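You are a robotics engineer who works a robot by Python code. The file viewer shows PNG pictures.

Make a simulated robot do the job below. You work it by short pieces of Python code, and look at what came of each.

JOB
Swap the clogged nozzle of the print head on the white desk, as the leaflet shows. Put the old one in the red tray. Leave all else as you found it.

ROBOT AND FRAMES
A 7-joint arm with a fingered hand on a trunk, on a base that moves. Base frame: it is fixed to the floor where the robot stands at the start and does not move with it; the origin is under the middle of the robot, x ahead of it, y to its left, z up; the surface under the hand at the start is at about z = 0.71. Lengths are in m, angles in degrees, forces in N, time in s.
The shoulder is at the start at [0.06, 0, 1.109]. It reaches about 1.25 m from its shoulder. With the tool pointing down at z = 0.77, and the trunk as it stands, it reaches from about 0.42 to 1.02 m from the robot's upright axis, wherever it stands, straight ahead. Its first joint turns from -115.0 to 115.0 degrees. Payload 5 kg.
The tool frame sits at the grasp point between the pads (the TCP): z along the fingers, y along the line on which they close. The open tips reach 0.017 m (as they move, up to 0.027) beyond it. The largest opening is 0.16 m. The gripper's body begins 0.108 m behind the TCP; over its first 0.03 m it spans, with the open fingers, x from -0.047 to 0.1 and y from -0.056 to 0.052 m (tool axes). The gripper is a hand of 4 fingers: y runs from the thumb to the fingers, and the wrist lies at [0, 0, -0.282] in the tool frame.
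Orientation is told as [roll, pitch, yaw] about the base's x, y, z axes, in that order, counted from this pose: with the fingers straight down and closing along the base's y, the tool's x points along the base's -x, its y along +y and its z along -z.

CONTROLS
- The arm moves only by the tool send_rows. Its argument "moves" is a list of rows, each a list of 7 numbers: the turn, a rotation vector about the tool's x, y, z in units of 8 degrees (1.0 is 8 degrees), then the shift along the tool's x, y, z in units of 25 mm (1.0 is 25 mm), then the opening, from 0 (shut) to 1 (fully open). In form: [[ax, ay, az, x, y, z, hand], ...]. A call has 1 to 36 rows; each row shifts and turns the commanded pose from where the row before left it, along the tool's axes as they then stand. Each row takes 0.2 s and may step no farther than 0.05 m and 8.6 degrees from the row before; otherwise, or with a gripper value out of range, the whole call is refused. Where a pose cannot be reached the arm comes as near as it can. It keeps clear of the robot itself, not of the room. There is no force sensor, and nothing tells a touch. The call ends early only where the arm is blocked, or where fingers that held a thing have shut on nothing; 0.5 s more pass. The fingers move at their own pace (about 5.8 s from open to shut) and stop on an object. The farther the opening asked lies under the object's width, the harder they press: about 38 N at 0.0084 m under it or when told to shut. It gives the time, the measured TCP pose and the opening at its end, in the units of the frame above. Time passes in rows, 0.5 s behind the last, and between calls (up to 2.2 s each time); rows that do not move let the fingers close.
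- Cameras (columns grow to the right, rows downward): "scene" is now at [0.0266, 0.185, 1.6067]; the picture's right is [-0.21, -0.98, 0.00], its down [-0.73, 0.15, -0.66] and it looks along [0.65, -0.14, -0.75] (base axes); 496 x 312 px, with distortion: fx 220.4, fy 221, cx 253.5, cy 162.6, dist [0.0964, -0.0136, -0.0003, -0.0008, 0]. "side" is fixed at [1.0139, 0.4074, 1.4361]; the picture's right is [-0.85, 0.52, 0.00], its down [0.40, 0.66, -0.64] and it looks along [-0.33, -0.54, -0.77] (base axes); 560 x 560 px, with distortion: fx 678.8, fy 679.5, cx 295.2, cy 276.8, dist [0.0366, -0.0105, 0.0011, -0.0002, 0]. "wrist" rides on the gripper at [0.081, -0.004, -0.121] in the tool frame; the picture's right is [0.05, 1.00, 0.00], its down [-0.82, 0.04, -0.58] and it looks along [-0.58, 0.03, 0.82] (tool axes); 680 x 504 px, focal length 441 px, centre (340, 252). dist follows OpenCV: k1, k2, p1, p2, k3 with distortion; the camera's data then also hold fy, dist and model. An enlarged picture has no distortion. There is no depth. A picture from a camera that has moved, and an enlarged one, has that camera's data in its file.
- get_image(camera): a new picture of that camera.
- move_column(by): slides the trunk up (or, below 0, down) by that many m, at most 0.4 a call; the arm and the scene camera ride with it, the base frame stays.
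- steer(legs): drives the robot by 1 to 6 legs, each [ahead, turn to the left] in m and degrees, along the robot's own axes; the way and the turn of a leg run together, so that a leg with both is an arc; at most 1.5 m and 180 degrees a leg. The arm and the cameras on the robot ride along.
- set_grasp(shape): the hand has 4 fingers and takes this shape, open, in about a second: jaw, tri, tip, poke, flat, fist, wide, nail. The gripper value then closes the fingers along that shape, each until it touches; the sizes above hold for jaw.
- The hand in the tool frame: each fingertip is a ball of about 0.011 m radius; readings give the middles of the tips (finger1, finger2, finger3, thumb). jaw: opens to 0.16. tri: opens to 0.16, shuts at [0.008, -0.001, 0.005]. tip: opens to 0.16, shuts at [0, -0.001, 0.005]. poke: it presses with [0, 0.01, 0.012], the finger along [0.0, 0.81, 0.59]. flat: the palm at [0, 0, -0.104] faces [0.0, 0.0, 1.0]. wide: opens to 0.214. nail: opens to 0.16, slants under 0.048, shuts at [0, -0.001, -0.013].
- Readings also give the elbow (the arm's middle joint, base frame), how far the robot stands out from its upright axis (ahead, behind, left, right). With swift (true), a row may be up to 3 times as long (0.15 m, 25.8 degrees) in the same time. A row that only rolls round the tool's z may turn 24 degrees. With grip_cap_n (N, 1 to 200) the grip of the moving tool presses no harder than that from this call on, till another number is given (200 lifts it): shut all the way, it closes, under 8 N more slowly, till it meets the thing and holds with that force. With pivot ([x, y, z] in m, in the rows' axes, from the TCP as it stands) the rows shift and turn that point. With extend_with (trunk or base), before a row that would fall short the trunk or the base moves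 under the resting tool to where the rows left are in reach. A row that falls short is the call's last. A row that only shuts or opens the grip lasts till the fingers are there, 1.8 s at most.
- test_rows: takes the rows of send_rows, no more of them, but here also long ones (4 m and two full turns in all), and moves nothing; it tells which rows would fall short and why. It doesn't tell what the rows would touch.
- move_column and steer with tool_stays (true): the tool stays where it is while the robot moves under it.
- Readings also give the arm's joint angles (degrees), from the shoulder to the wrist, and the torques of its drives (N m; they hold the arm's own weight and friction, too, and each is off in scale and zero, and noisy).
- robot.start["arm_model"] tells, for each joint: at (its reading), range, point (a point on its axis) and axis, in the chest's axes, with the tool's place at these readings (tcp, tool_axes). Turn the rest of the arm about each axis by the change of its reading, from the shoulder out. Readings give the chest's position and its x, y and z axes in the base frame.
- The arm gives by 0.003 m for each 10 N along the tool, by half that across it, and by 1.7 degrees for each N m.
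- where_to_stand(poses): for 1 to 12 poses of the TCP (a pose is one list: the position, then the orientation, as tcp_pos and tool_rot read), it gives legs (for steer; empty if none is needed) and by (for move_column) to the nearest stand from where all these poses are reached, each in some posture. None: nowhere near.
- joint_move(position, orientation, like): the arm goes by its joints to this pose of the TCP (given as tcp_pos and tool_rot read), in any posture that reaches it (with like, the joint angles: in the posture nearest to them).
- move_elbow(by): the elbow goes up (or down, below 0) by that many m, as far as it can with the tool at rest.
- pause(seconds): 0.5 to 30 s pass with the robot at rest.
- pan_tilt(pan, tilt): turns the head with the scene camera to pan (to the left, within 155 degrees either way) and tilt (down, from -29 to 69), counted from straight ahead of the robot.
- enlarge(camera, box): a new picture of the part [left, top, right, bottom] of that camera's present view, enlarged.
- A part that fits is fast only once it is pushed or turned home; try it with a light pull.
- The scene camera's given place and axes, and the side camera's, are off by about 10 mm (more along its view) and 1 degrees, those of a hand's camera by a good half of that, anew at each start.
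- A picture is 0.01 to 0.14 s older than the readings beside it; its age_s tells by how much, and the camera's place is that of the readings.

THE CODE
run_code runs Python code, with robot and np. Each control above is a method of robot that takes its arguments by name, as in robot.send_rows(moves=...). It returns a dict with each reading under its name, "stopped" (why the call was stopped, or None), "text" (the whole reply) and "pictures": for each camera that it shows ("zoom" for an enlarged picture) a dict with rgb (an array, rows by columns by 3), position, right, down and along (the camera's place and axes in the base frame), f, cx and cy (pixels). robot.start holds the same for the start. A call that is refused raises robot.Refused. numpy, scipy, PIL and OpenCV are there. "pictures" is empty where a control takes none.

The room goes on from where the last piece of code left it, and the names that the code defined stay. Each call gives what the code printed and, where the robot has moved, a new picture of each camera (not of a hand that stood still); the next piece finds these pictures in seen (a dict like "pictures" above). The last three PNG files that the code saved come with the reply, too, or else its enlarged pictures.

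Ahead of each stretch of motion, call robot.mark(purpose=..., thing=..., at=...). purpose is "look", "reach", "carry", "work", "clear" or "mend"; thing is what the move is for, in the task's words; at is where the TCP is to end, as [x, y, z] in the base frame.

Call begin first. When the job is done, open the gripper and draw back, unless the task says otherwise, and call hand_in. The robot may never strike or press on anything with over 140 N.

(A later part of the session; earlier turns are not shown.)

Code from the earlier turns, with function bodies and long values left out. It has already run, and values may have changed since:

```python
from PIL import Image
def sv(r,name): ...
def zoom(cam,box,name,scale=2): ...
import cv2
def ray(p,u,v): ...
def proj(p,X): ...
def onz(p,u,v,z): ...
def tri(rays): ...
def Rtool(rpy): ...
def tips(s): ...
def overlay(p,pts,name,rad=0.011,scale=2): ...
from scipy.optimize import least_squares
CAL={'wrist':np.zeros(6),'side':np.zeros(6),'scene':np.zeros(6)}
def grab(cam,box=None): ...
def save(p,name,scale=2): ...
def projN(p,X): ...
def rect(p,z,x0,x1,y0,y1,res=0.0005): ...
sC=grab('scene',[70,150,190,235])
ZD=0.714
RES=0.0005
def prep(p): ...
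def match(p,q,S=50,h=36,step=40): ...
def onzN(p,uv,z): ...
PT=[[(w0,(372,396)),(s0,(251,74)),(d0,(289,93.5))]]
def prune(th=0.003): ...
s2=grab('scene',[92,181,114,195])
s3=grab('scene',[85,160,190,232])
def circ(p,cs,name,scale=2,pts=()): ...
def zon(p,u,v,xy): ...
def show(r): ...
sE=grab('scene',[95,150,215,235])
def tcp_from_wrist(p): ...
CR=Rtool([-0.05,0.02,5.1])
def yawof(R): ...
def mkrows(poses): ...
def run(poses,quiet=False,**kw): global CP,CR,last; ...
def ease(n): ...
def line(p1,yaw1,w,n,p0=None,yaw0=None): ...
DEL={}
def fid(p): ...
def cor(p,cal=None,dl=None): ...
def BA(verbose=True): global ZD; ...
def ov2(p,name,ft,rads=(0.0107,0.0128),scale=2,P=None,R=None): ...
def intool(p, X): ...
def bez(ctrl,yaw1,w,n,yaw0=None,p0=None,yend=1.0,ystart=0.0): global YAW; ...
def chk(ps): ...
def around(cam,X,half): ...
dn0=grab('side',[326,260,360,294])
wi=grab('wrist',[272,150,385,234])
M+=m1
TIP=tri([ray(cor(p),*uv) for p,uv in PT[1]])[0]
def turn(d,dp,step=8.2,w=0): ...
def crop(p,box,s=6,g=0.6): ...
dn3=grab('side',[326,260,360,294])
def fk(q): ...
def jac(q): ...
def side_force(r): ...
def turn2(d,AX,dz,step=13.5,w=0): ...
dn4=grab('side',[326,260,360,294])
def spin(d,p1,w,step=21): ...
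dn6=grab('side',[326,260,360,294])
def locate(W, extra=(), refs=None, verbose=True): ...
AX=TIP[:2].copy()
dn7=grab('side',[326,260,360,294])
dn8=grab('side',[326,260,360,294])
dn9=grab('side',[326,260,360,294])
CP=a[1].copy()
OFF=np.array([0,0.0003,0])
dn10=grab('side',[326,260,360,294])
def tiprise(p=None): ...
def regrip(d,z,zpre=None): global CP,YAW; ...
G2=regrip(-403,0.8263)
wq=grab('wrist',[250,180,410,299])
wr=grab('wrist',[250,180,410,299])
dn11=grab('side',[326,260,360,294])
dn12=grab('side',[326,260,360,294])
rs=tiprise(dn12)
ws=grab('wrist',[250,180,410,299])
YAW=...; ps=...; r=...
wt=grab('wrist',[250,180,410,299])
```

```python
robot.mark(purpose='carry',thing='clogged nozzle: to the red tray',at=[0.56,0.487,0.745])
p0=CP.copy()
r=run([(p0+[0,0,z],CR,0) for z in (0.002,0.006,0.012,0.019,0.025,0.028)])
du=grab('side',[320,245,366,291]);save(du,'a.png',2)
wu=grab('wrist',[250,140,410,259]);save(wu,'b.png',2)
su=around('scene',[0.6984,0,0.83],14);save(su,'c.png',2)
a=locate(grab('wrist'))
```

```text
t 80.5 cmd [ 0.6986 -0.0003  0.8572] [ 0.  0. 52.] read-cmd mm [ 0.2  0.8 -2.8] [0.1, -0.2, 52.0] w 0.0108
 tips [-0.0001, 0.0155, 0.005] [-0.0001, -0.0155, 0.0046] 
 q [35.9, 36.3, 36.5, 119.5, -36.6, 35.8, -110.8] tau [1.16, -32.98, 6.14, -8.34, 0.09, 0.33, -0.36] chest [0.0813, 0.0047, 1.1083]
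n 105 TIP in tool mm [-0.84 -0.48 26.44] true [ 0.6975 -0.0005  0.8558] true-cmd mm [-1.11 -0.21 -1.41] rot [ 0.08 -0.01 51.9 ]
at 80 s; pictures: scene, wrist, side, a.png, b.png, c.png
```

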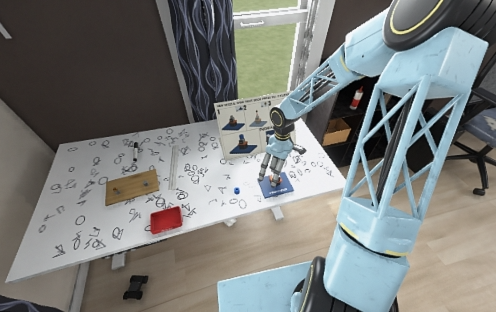

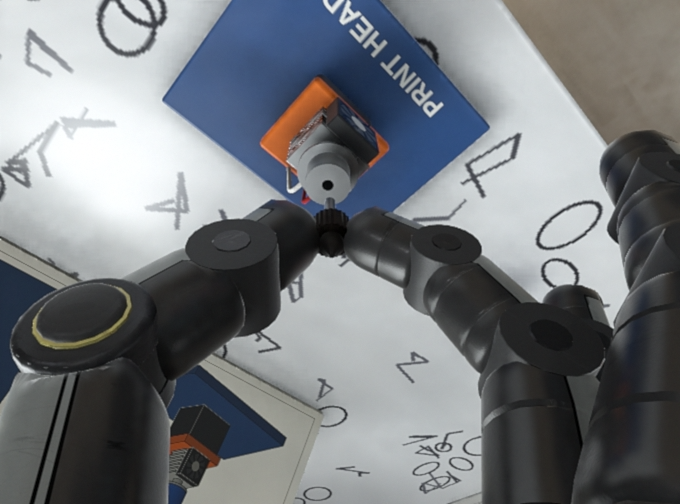

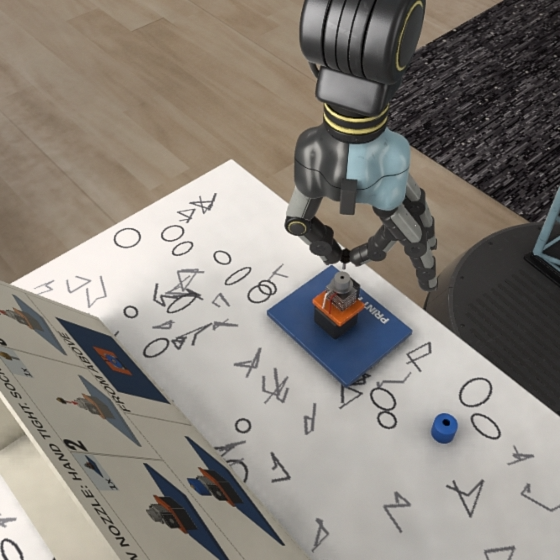

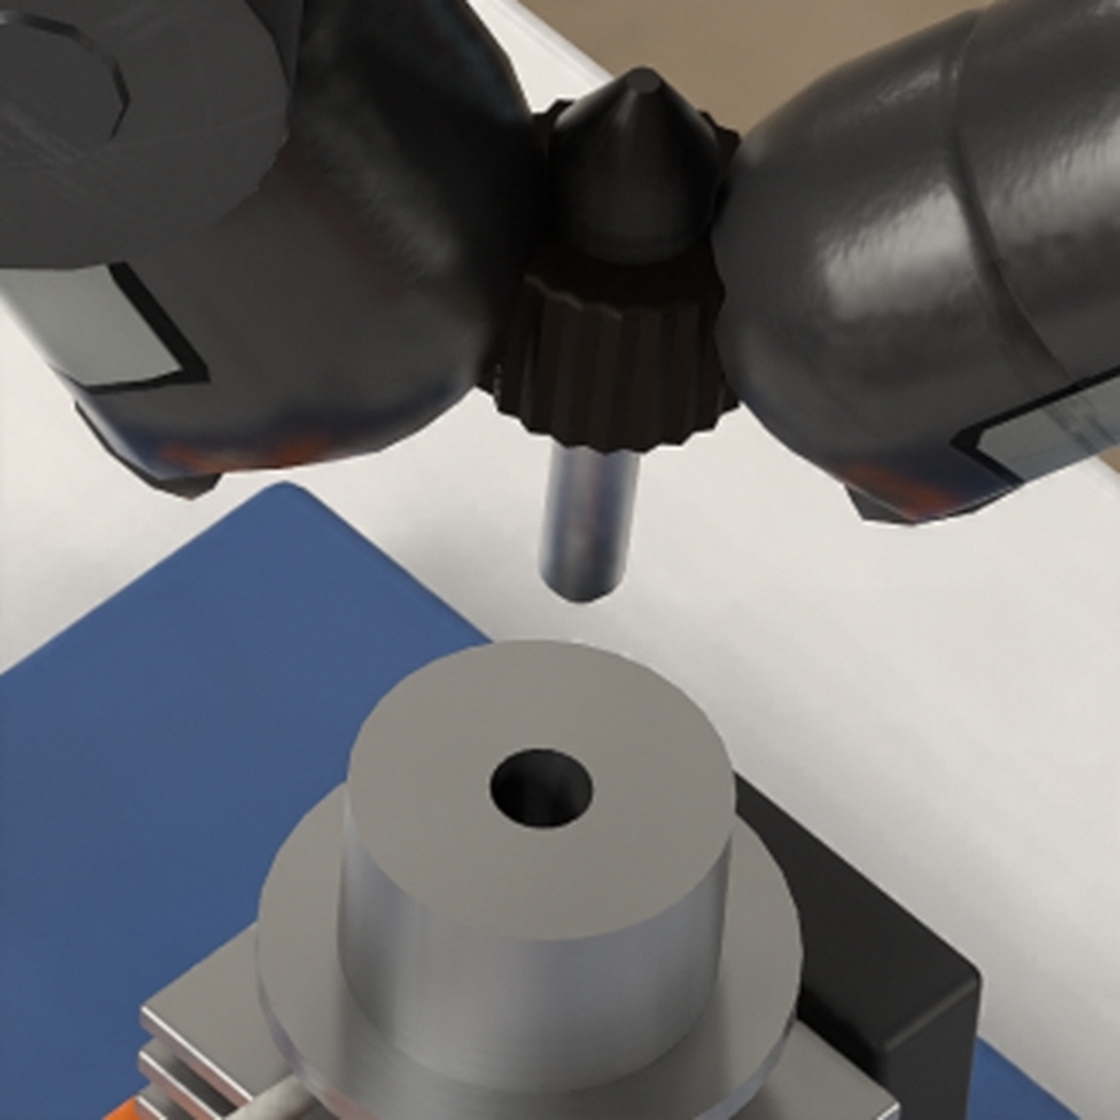

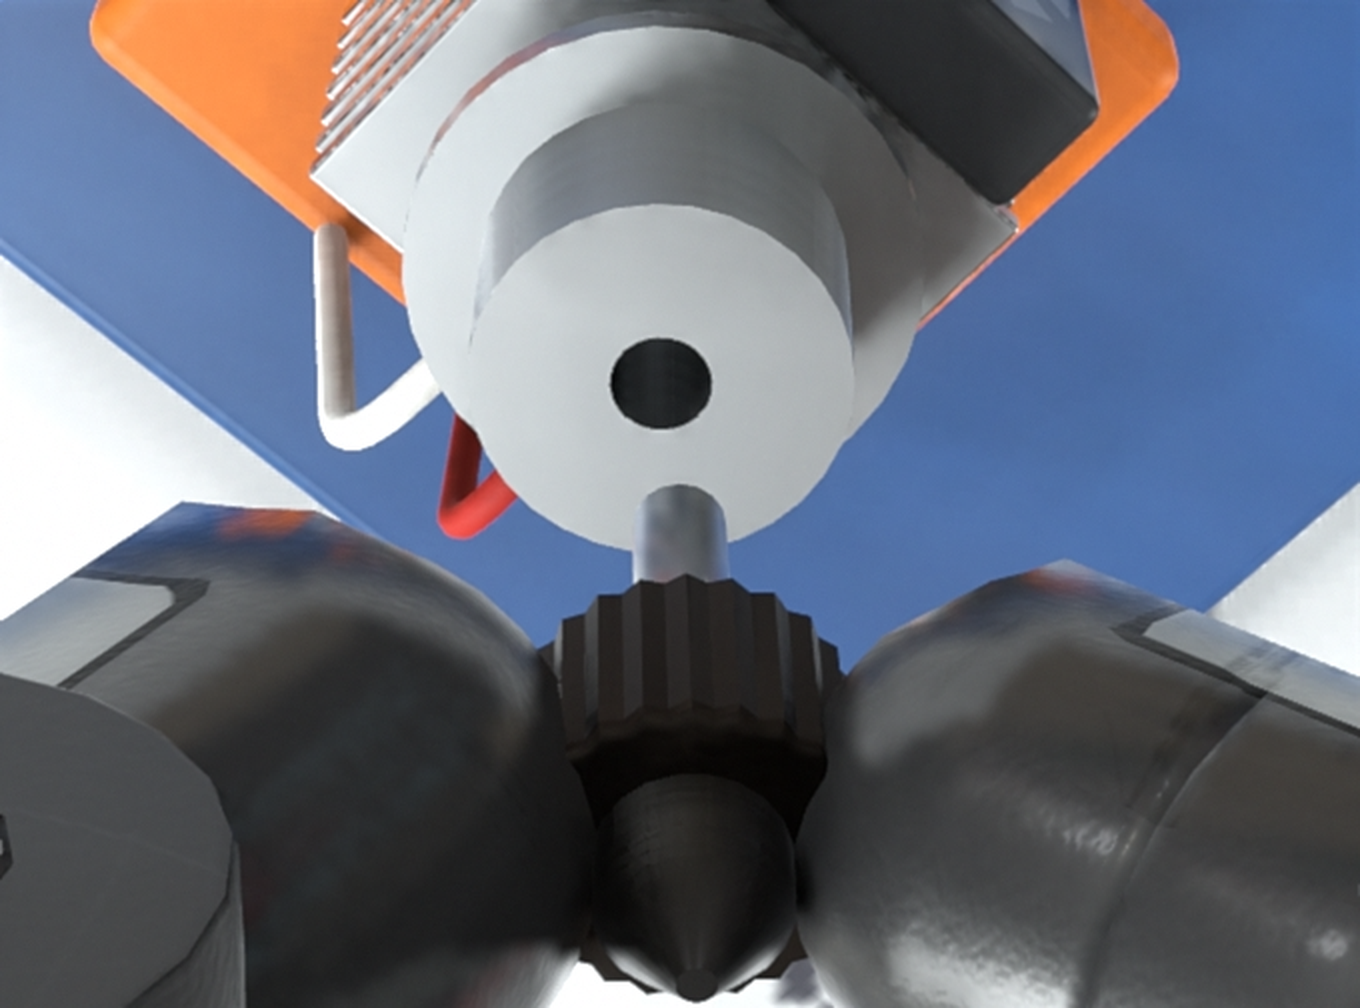

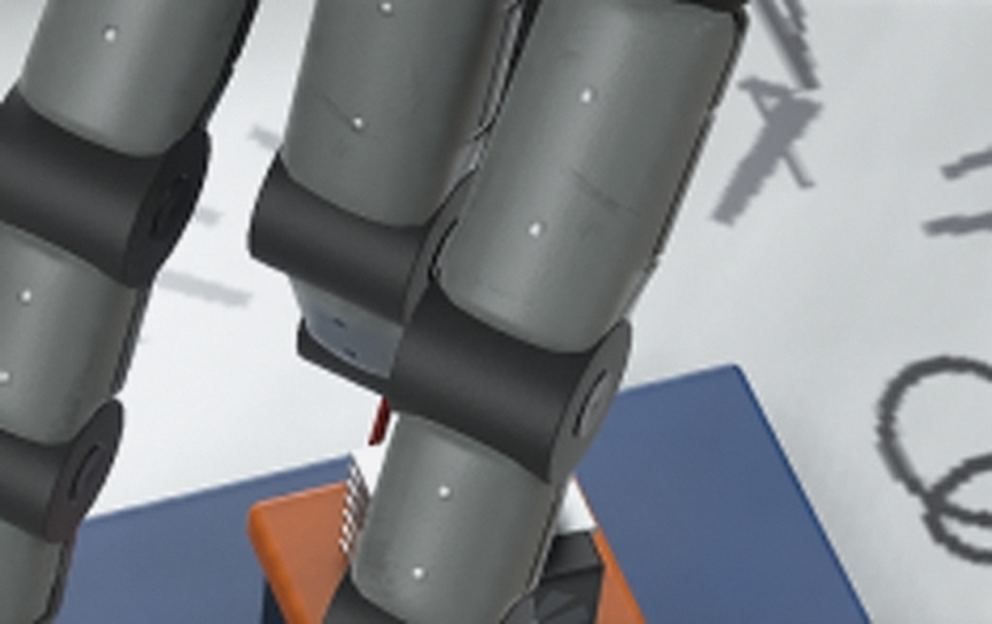

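```python
Wu=grab('wrist')
HOLE=zon(du,542.5/2,788.5/2,TIP[:2]);print('hole',HOLE)
a=locate(Wu,[(wu,HOLE,(661/2,383.5/2))])
nt,e=tri([ray(cor(du),643/2,80/2),ray(cor(wu),697/2,985/2)]);print(nt,e,intool(Wu,nt)[0])
nb,e=tri([ray(cor(du),582/2,569/2),ray(cor(wu),680/2,525/2)]);print(nb,e,intool(Wu,nb)[0],np.linalg.norm(nt-nb))
CP=a[1].copy()
q=cor(s3)
tc=np.array([onz(q,u/2,v/2,0.736) for u,v in ((491,421),(735,344),(764,482),(507,568))]);print(tc,tc.mean(0))
TR=np.r_[tc.mean(0)[:2],0.747]
ps=bez([[0.68,0.12,0.885],[TR[0],TR[1],0.87],TR],52,0,19);chk(ps)
print(np.array([p for p,_,_ in ps]))
robot.mark(purpose='carry',thing='clogged nozzle: to the red tray',at=TR.tolist())
r=run(ps)
st_=around('scene',TR,35);save(st_,'a.png',2)
```

```text
hole [0.6982 0.     0.8105]
n 105 TIP in tool mm [-0.86 -0.52 26.4 ] true [ 0.6974 -0.0005  0.8557] true-cmd mm [-1.16 -0.2  -1.45] rot [ 0.06 -0.02 51.9 ]
[0.6961 0.0004 0.8617] [np.float64(8.148247959993732e-07), np.float64(8.148247958548827e-07)] [ 0.0001  0.0016 -0.006 ]
[ 0.6969 -0.0001  0.8263] [np.float64(1.9065290916894268e-05), np.float64(1.9065290916876636e-05)] [0.     0.0007 0.0294] 0.03542659728255587
[[0.5916 0.5597 0.736 ]
 [0.6149 0.4422 0.736 ]
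 [0.5312 0.4241 0.736 ]
 [0.5079 0.5417 0.736 ]] [0.5614 0.4919 0.736 ]
rows 19 max turn 0.0 max step 56.47878232985448
every row is in reach
fingertips at the last pose, as now bent (base frame): [[0.471, 0.527, 0.743], [0.553, 0.502, 0.743], [0.508, 0.575, 0.744], [0.576, 0.483, 0.744]]
[[0.6971 0.002  0.8563]
 [0.6958 0.0098 0.858 ]
 [0.6932 0.0239 0.8605]
 [0.6888 0.0453 0.8634]
 [0.682  0.0748 0.8662]
 [0.6726 0.1128 0.8681]
 [0.6605 0.1584 0.8684]
 [0.6463 0.2098 0.8665]
 [0.6308 0.2639 0.8619]
 [0.6151 0.3173 0.8542]
 [0.6003 0.3666 0.8435]
 [0.5874 0.4088 0.8301]
 [0.5771 0.4419 0.8147]
 [0.5698 0.4655 0.7984]
 [0.5651 0.4802 0.7824]
 [0.5627 0.488  0.7681]
 [0.5617 0.4911 0.7568]
 [0.5614 0.4919 0.7495]
 [0.5614 0.4919 0.747 ]]
Traceback (most recent call last):
  File "code44", line 13, in <module>
    r=run(ps)
  File "code12", line 20, in run
    r=robot.send_rows(moves=mkrows(ch),**kw);last=r
Refused: row 8 steps farther than a row can; nothing moved
at 80 s; pictures: scene, wrist, side
```

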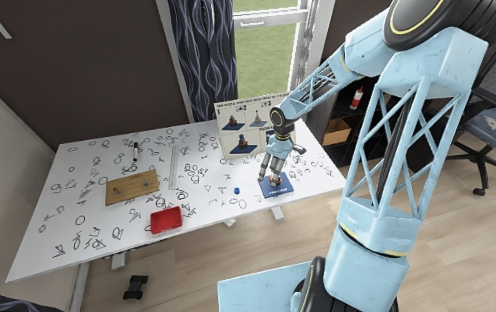

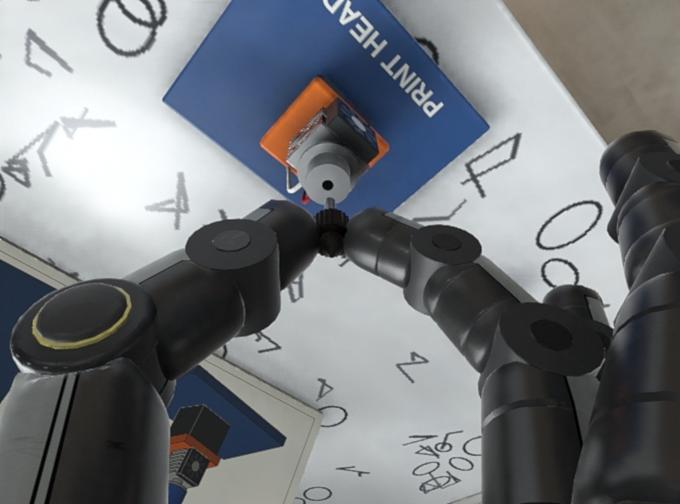

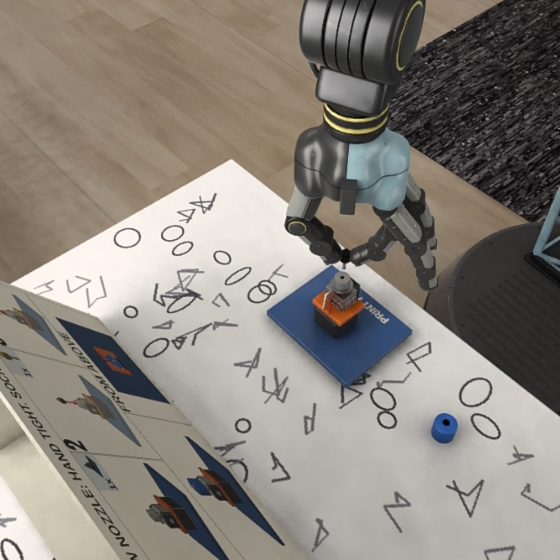

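```python
sN=around('scene',[0.725,0.725,0.745],14);save(sN,'b.png',2)
sF=grab('scene',[60,145,180,235])
ps=bez([[0.68,0.12,0.885],[TR[0],TR[1],0.87],TR],52,0,23);chk(ps)
robot.mark(purpose='carry',thing='clogged nozzle: to the red tray',at=TR.tolist())
r=run(ps)
st_=around('scene',TR,35);save(st_,'a.png',2)
```

```text
rows 23 max turn 0.0 max step 46.873929016438574
every row is in reach
fingertips at the last pose, as now bent (base frame): [[0.471, 0.528, 0.743], [0.553, 0.502, 0.743], [0.508, 0.575, 0.744], [0.576, 0.484, 0.744]]
t 85.4 cmd [0.5614 0.4919 0.747 ] [ 0.  0. 52.] read-cmd mm [2.8 1.7 0.2] [0.1, -0.1, 52.0] w 0.0108
 tips [-0.0001, 0.0155, 0.005] [-0.0001, -0.0155, 0.0046] 
 q [-21.6, 51.1, 28.9, 105.9, -41.7, 34.0, -59.8] tau [0.14, -40.67, 7.76, -7.87, 0.03, 0.18, -0.11] chest [0.0815, 0.0037, 1.109]
at 85 s; pictures: scene, wrist, side, b.png, a.png
```

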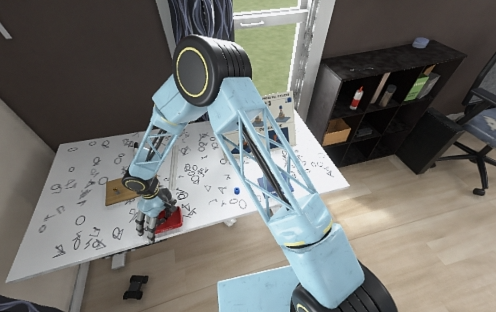

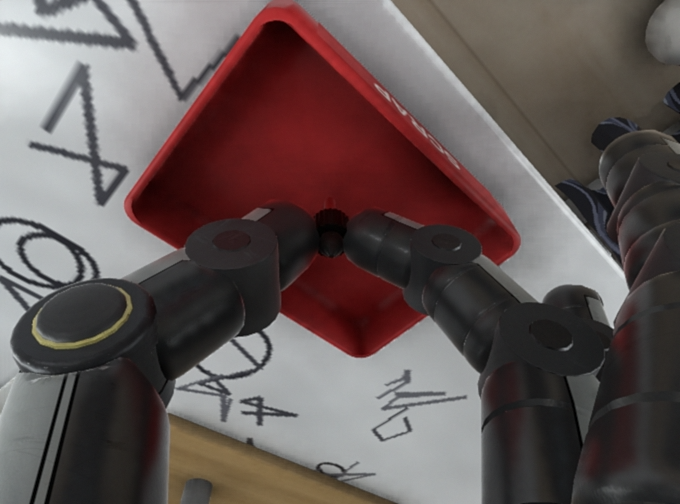

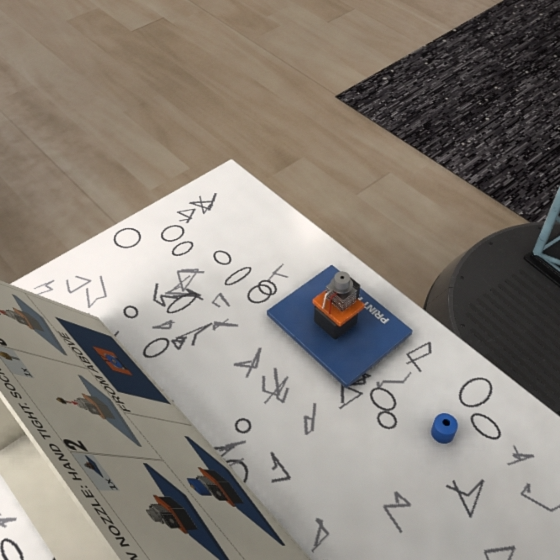

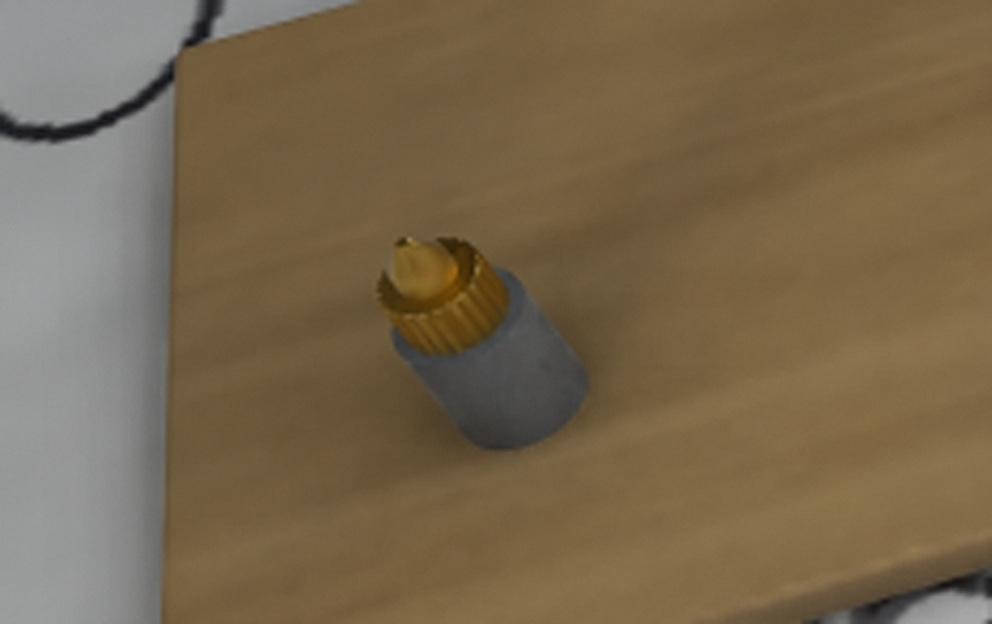

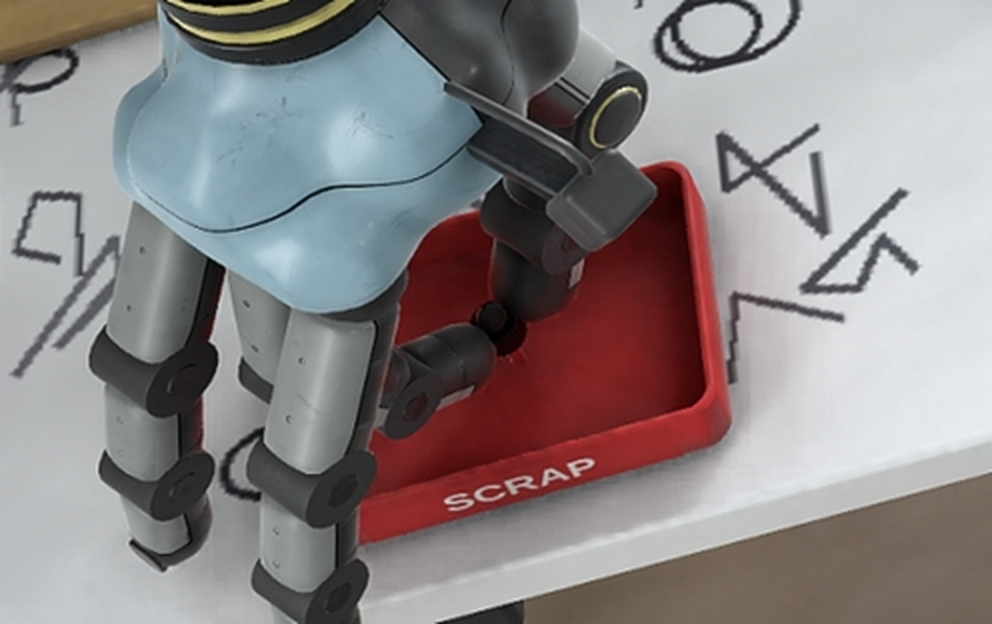

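```python
Wt=grab('wrist')
M+=[match(sF,sC),match(sF,sE),match(Wt,sE),match(Wt,sF)];prune(0.0015);print([len(m[2]) for m in M[-4:]])
print(tri([ray(cor(s2),364/2,279/2),ray(cor(sN),404/2,242/2)]))
for z in (0.755,0.76,0.765): print(onz(cor(s2),364/2,279/2,z),onz(cor(sN),404/2,242/2,z))
NT=onz(cor(sN),404/2,242/2,0.76)
robot.mark(purpose='clear',thing='clogged nozzle: let go in the red tray',at=(TR-[0,0,0.0015]).tolist())
pr=TR-[0,0,0.0015]
r=run([(pr,CR,0),(pr,CR,0.028)])
save(grab('wrist',[230,120,430,268]),'a.png',1)
HV=np.r_[NT[:2]-[0.0015,0.001],0.795]
robot.mark(purpose='reach',thing='new nozzle',at=[NT[0],NT[1],0.755])
ps=bez([pr+[0,0,0.11],HV+[0,0,0.05],HV],52,0.028,15);chk(ps)
r=run(ps)
Wv=grab('wrist');wv=grab('wrist',[250,120,410,239]);save(wv,'b.png',2)
sv_=around('scene',NT,20);save(sv_,'c.png',2)
```

```text
[126, 126, 17, 17]
(array([0.7328, 0.7346, 0.7525]), [np.float64(0.00011393170264737647), np.float64(0.00011393170264738342)])
[0.7307 0.7331 0.755 ] [0.7308 0.7328 0.755 ]
[0.7265 0.7298 0.76  ] [0.727  0.7296 0.76  ]
[0.7223 0.7266 0.765 ] [0.7232 0.7263 0.765 ]
t 87.3 cmd [0.5614 0.4919 0.7455] [ 0.  0. 52.] read-cmd mm [3.1 1.2 1.8] [0.1, -0.1, 52.0] w 0.0294
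 tips [-0.0001, 0.0248, 0.0059] [0.0, -0.0273, 0.0038] 
 q [-21.7, 51.3, 28.8, 105.8, -41.8, 33.9, -59.7] tau [1.2, -40.62, 7.72, -7.18, -0.07, 0.19, -0.17] chest [0.0815, 0.0037, 1.109]
rows 15 max turn 0.0 max step 45.09542723119936
every row is in reach
fingertips at the last pose, as now bent (base frame): [[0.615, 0.78, 0.807], [0.709, 0.745, 0.79], [0.651, 0.829, 0.809], [0.75, 0.713, 0.792]]
t 90.7 cmd [0.7255 0.7286 0.795 ] [ 0.  0. 52.] read-cmd mm [ 3.2 -0.1  1. ] [0.1, -0.1, 52.0] w 0.0293
 tips [-0.0001, 0.0248, 0.0059] [0.0, -0.0273, 0.0038] 
 q [-34.9, 75.4, 33.4, 40.9, -34.3, 70.2, -79.6] tau [0.94, -58.1, 7.22, -12.84, 0.01, 0.27, -0.21] chest [0.0815, 0.0038, 1.109]
at 91 s; pictures: scene, wrist, side, a.png, b.png, c.png
```

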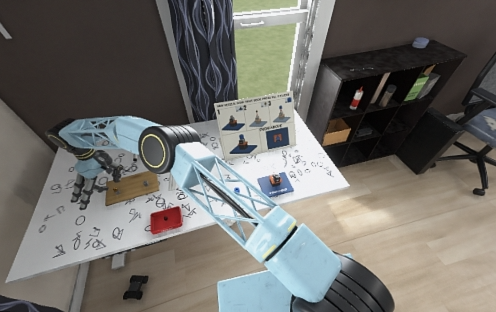

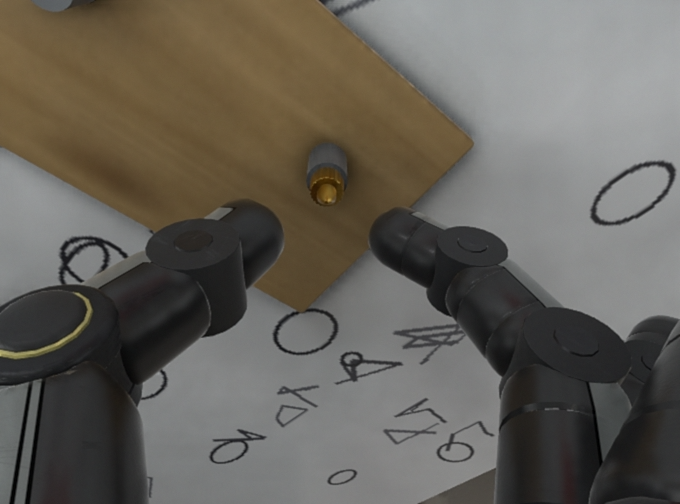

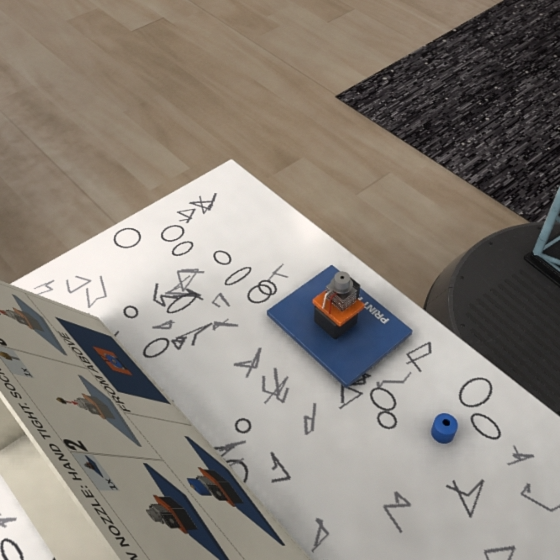

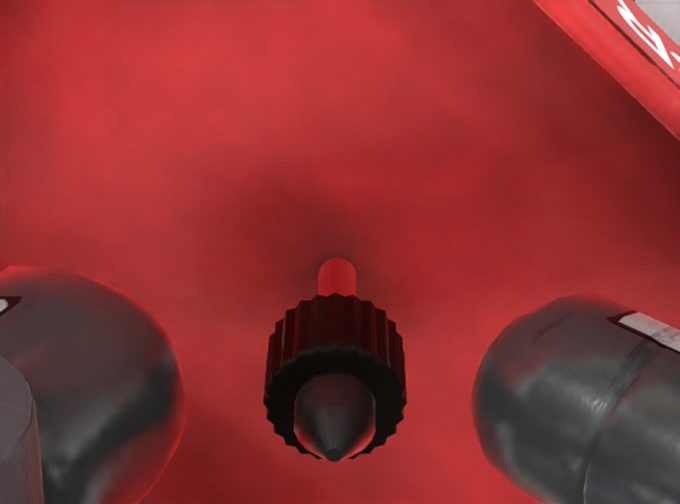

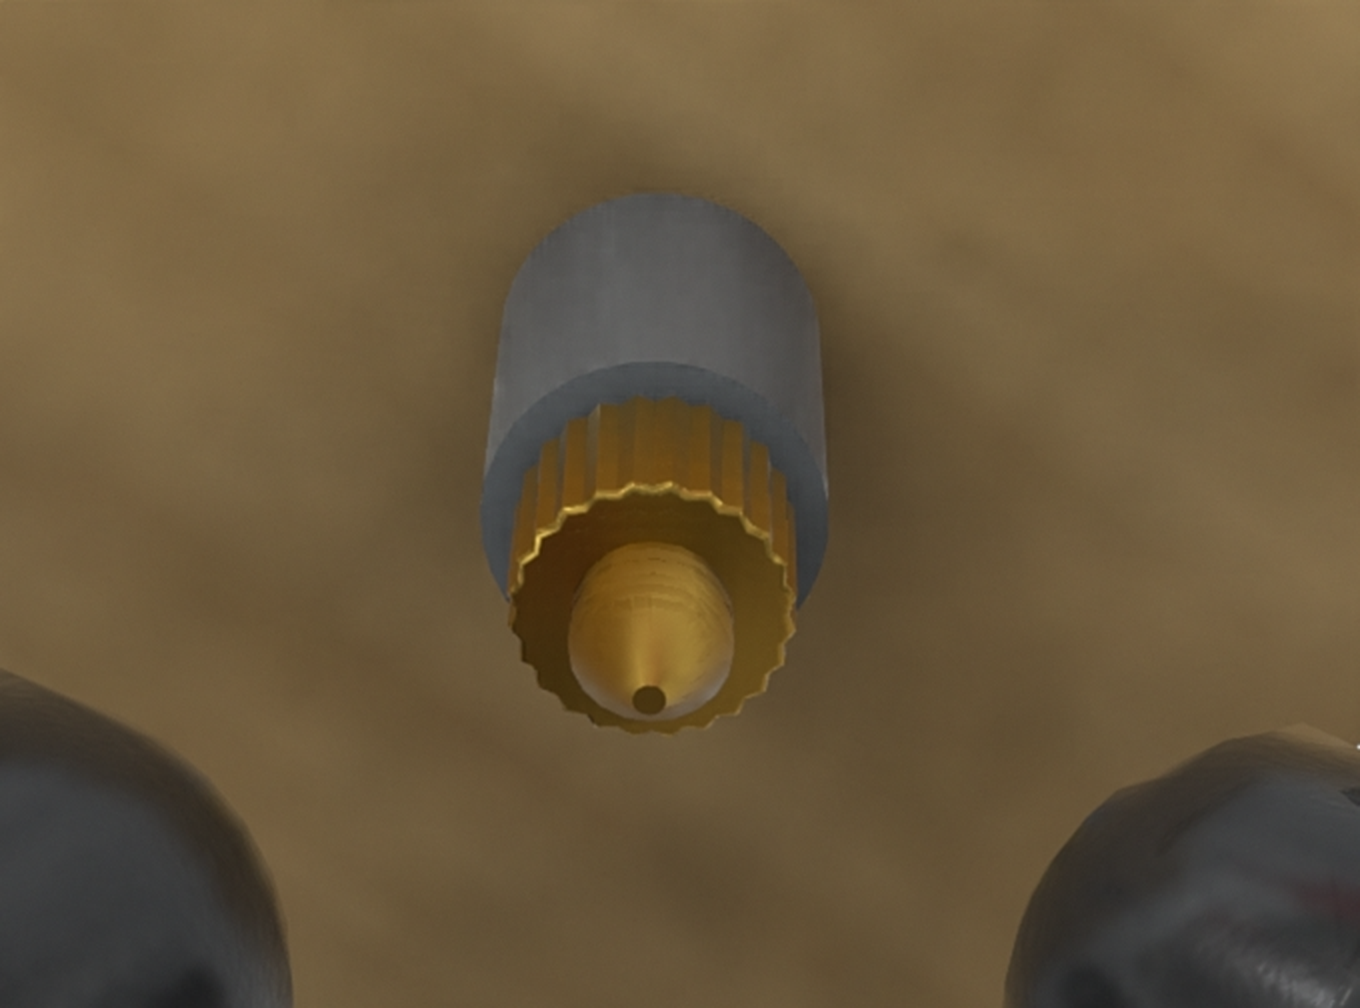

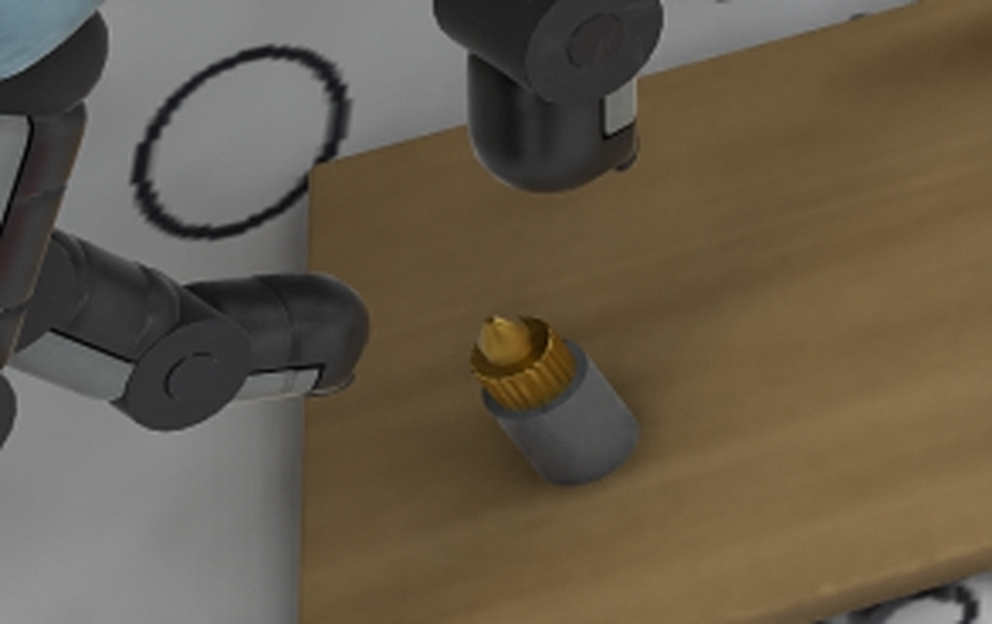

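```python
BB=(0.45,1.1,-0.3,1.0)
def prep(p):
    im,G=rect(p,ZD,*BB,RES)
    g=im.astype(np.float32).mean(-1)
    bg=cv2.morphologyEx(g,cv2.MORPH_CLOSE,cv2.getStructuringElement(cv2.MORPH_ELLIPSE,(25,25)))
    sat=(im.max(-1).astype(float)-im.min(-1))/(im.max(-1)+1.)
    ok=(bg>95)&(cv2.blur(sat,(9,9))<0.14)&(g>0)
    ok=cv2.erode(ok.astype(np.uint8),np.ones((9,9),np.uint8))>0
    f=cv2.GaussianBlur((bg-g)/(bg+1),(0,0),1.5)*ok
    return f.astype(np.float32),ok,G
M+=[match(Wv,sF),match(Wv,sC)];prune(0.0015);print([len(m[2]) for m in M[-2:]])
PT.append([(wv,(649/2,699.5/2)),(sN,(404/2,242/2)),(s2,(364/2,279/2))])
CAL0={k:v.copy() for k,v in CAL.items()};DEL0=dict(DEL);ZD0=ZD;TIP0=TIP.copy()
BA()
NT=tri([ray(cor(p),*uv) for p,uv in PT[2]])[0];print(intool(wv,NT))
TIP=tri([ray(cor(p),*uv) for p,uv in PT[1]])[0]
def circfit(p,uvs,z):
    P=onzN(cor(p),np.array(uvs,float)/2,z)[:,:2]
    s=least_squares(lambda x:np.linalg.norm(P-x[:2],axis=1)-x[2],np.r_[P.mean(0),0.007],x_scale=0.001);return s.x*1e3,s.fun.std()*1e3
print(circfit(wi,[(466,609),(479,660),(505,705),(545,742),(592,769),(645,784),(699,786),(753,777),(804,756),(846,723),(878,682),(896,634),(900,583)],TIP[2]-0.0092))
for dz in (-0.002,0,0.002): print(circfit(wv,[(508,626),(519,659),(537,688),(564,712),(596,727),(632,735),(670,735),(705,729),(739,714),(766,691),(786,662),(796,630),(796,596)],NT[2]-0.0092+dz))
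print(circfit(wv,[(483,500),(500,443),(560,385),(655,361),(750,387),(805,442),(829,510),(818,572),(492,565)],NT[2]-0.0187))
wv2=grab('wrist',[272,135,385,219])
circ(wv2,[(*NT[:2],NT[2]-0.0092,0.00725),(*NT[:2],NT[2]-0.0187,0.00725),(*NT[:2],NT[2]-0.0187,0.0093),(*NT[:2],NT[2]-0.0387,0.0093)],'a.png',2,[NT])
save(around('scene',TR-[0,0,0.03],22),'b.png',1)
```

```text
[49, 43]
wrist [-0.55 -0.09  0.82] [ 4.3 -3.5 -1.5] sd [0.02 0.04 0.05] [0.2 0.3 0.5]
side [-0.21 -0.13 -0.12] [ 1.4  0.2 -2.4] sd [0.02 0.04 0.05] [0.7 0.6 0.7]
scene [-0.34  0.16 -0.68] [ 7.1  7.9 -8.4] sd [0.04 0.05 0.05] [0.9 0.7 1. ]
zd 0.7106922903455019 0.0005720124096806047
wrist [ 0.5542 -0.0642  1.0851] [ 0.01  0.01 -0.04] [-0.2 -0.3  0.4]
scene [0.0266 0.185  1.6067] [-0.01 -0.01  0.  ] [-0.  -0.  -0.1]
wrist [ 0.6389 -0.0113  1.0857] [-0.   -0.   -0.02] [-0.8 -0.3 -0.2]
scene [0.0907 0.1902 1.6067] [ 0.01  0.01 -0.  ] [ 0.  -0.2  0. ]
wrist [ 0.617  -0.0123  0.9811] [-0.04 -0.02 -0.01] [0.4 0.1 0.1]
wrist [ 0.6191 -0.0128  0.9381] [ 0.02 -0.04 -0.04] [-0.1  0.5 -0.4]
wrist [ 0.6194 -0.0126  0.9839] [-0.03  0.02  0.05] [-0.8 -0.3 -0.5]
wrist [0.6244 0.2483 0.8502] [0.01 0.03 0.  ] [ 0.6 -0.1  0.8]
wrist [ 0.7483 -0.064   0.9739] [-0.08  0.04 -0.03] [-0.  -0.5  0.8]
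wrist [0.623  0.2492 0.8899] [-0.07 -0.01  0.01] [ 1.5 -0.5 -0.4]
wrist [ 0.6836 -0.0808  0.9469] [-0.06  0.01  0.05] [0.1 0.3 0.2]
scene [0.0905 0.1901 1.606 ] [-0.01  0.01  0.  ] [-0.1  0.2  0.1]
wrist [0.5168 0.4273 0.87  ] [ 0.02 -0.03  0.01] [ 0.4 -0.4  0.2]
wrist [0.6824 0.6613 0.9174] [0.04 0.08 0.02] [-0.8  0.3 -0.1]
scene [0.0907 0.1901 1.6067] [ 0.01 -0.    0.01] [ 0.1  0.2 -0. ]
rms mm [0.12, 0.12, 0.18, 0.09, 0.09, 0.1, 0.13, 0.09, 0.1, 0.09, 0.08, 0.11, 0.11, 0.08, 0.18, 0.08, 0.08, 0.09, 0.06, 0.1, 0.09, 0.11, 0.06, 0.09, 0.06, 0.09, 0.08, 0.07, 0.12, 0.16, 0.11, 0.1, 0.07, 0.08, 0.08, 0.09]
kn [[-2.4, -0.5], [-1.5, -0.8], [-1.2, -1.4], [-1.6, 1.1], [-1.0, -0.5], [-0.4, -0.6], [0.2, -1.3], [0.1, -1.3], [0.0, 0.3], [0.7, -0.4], [0.3, -0.0], [0.5, 0.1]]
[ 0.6982 -0.0001  0.8244] [0.14 0.29 0.09 0.07 0.14 0.08 0.01]
[ 0.6983 -0.0001  0.8294] [0.07 0.07 0.1  0.11 0.1  0.07 0.23 0.08]
[0.7311 0.7307 0.7588] [0.46 0.25 0.21]
(array([-0.0046, -0.001 ,  0.0376]), array([0.7275, 0.7277, 0.7964]), array([ 0.0893,  0.0633, 51.9451]))
(array([698.0475,  -0.1558,   7.1745]), np.float64(0.012280223337601233))
(array([731.6634, 732.0846,   7.4074]), np.float64(0.05112826792226576))
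(array([731.0033, 731.2445,   7.3198]), np.float64(0.05052311470057344))
(array([730.3432, 730.4045,   7.2321]), np.float64(0.04991796147888891))
(array([730.8647, 731.132 ,   9.033 ]), np.float64(0.03988262297564348))
at 91 s; pictures: a.png, b.png
```

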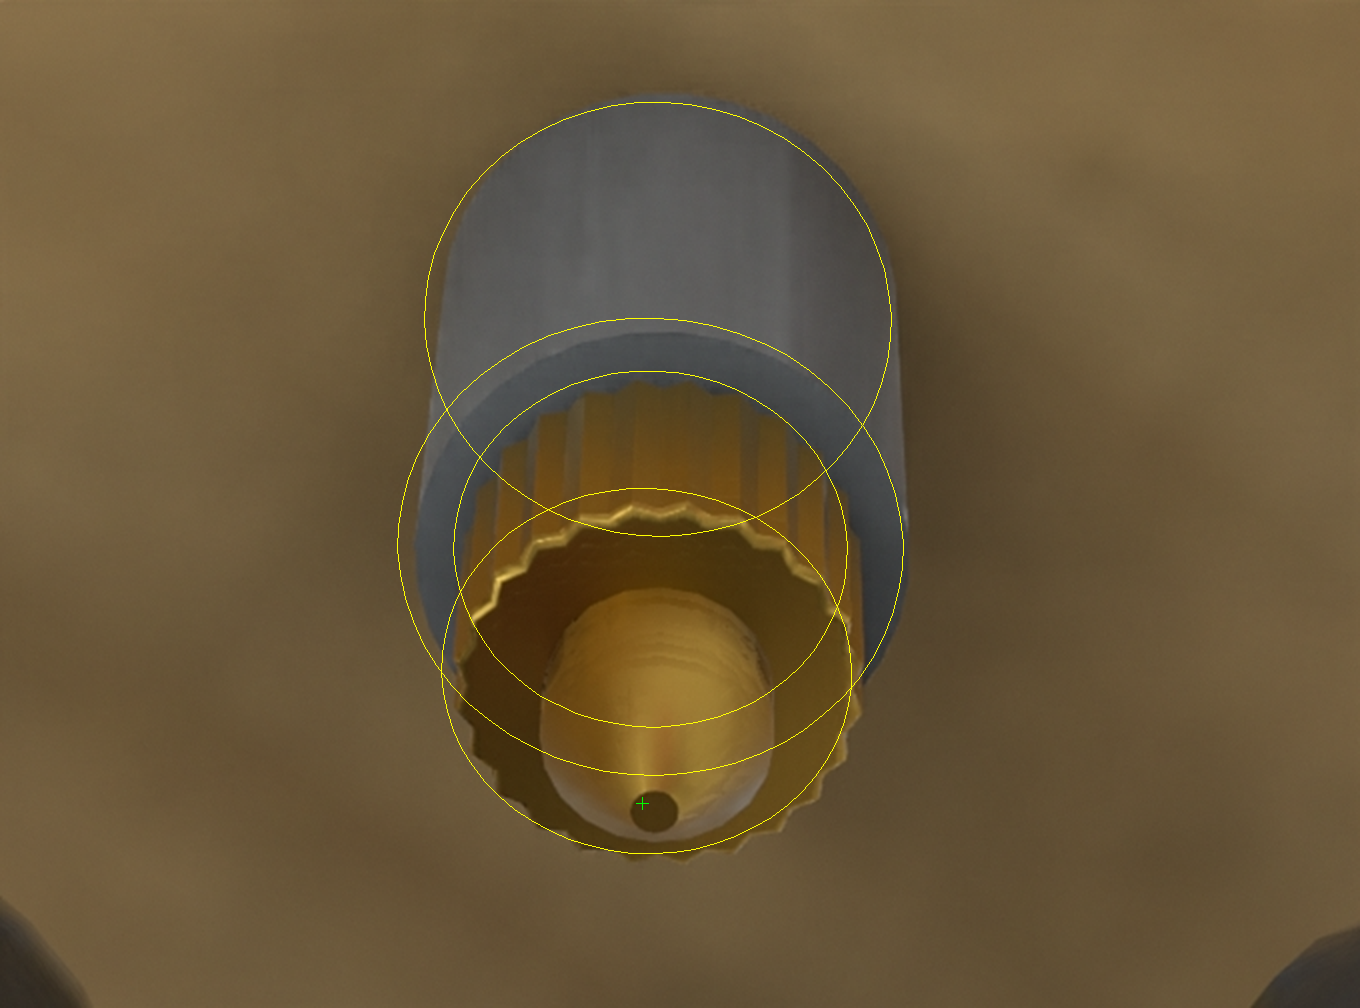

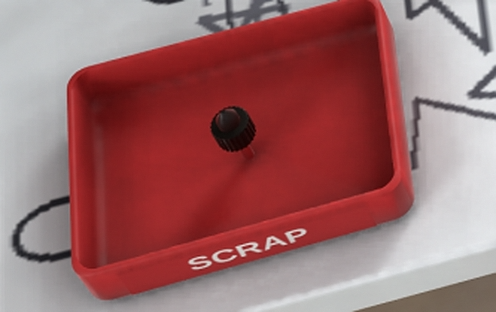

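```python
NT=onz(cor(wv),649/2,699.5/2,0.7602);a=intool(wv,NT);print(NT,a)
CP=a[1].copy();OFF=np.array([0,0.0003,0])
G=NT-[0,0,0.0052]-CR@OFF
robot.mark(purpose='reach',thing='new nozzle',at=G.tolist())
r=run(line(G,52,0.028,7))
Wx=grab('wrist');wx=grab('wrist',[250,180,410,299]);save(wx,'a.png',2)
sx=around('scene',NT,14);save(sx,'b.png',2)
a=locate(Wx,refs=[sF,sC]);print(intool(Wx,NT)[0],proj(cor(wx),NT)*2)
```

```text
[0.7305 0.7305 0.7602] (array([-0.0041, -0.0006,  0.0362]), array([0.7275, 0.7277, 0.7964]), array([ 0.0893,  0.0633, 51.9451]))
t 92.5 cmd [0.7307 0.7303 0.755 ] [ 0.  0. 52.] read-cmd mm [ 1.2  2.7 -1.6] [0.1, -0.1, 52.0] w 0.0293
 tips [-0.0001, 0.0248, 0.0059] [0.0, -0.0273, 0.0038] 
 q [-36.0, 79.3, 32.8, 37.4, -34.4, 69.2, -80.4] tau [1.3, -58.64, 6.02, -11.81, 0.15, 0.35, -0.14] chest [0.0816, 0.0038, 1.109]
n 65 TIP in tool mm [ 595.72 -426.33  -73.51] true [0.7301 0.7318 0.755 ] true-cmd mm [-0.63  1.43  0.03] rot [ 0.05  0.11 51.92]
[ 0.0007 -0.0011 -0.0052] [622.3013 618.5288]
at 92 s; pictures: scene, wrist, side, a.png, b.png
```

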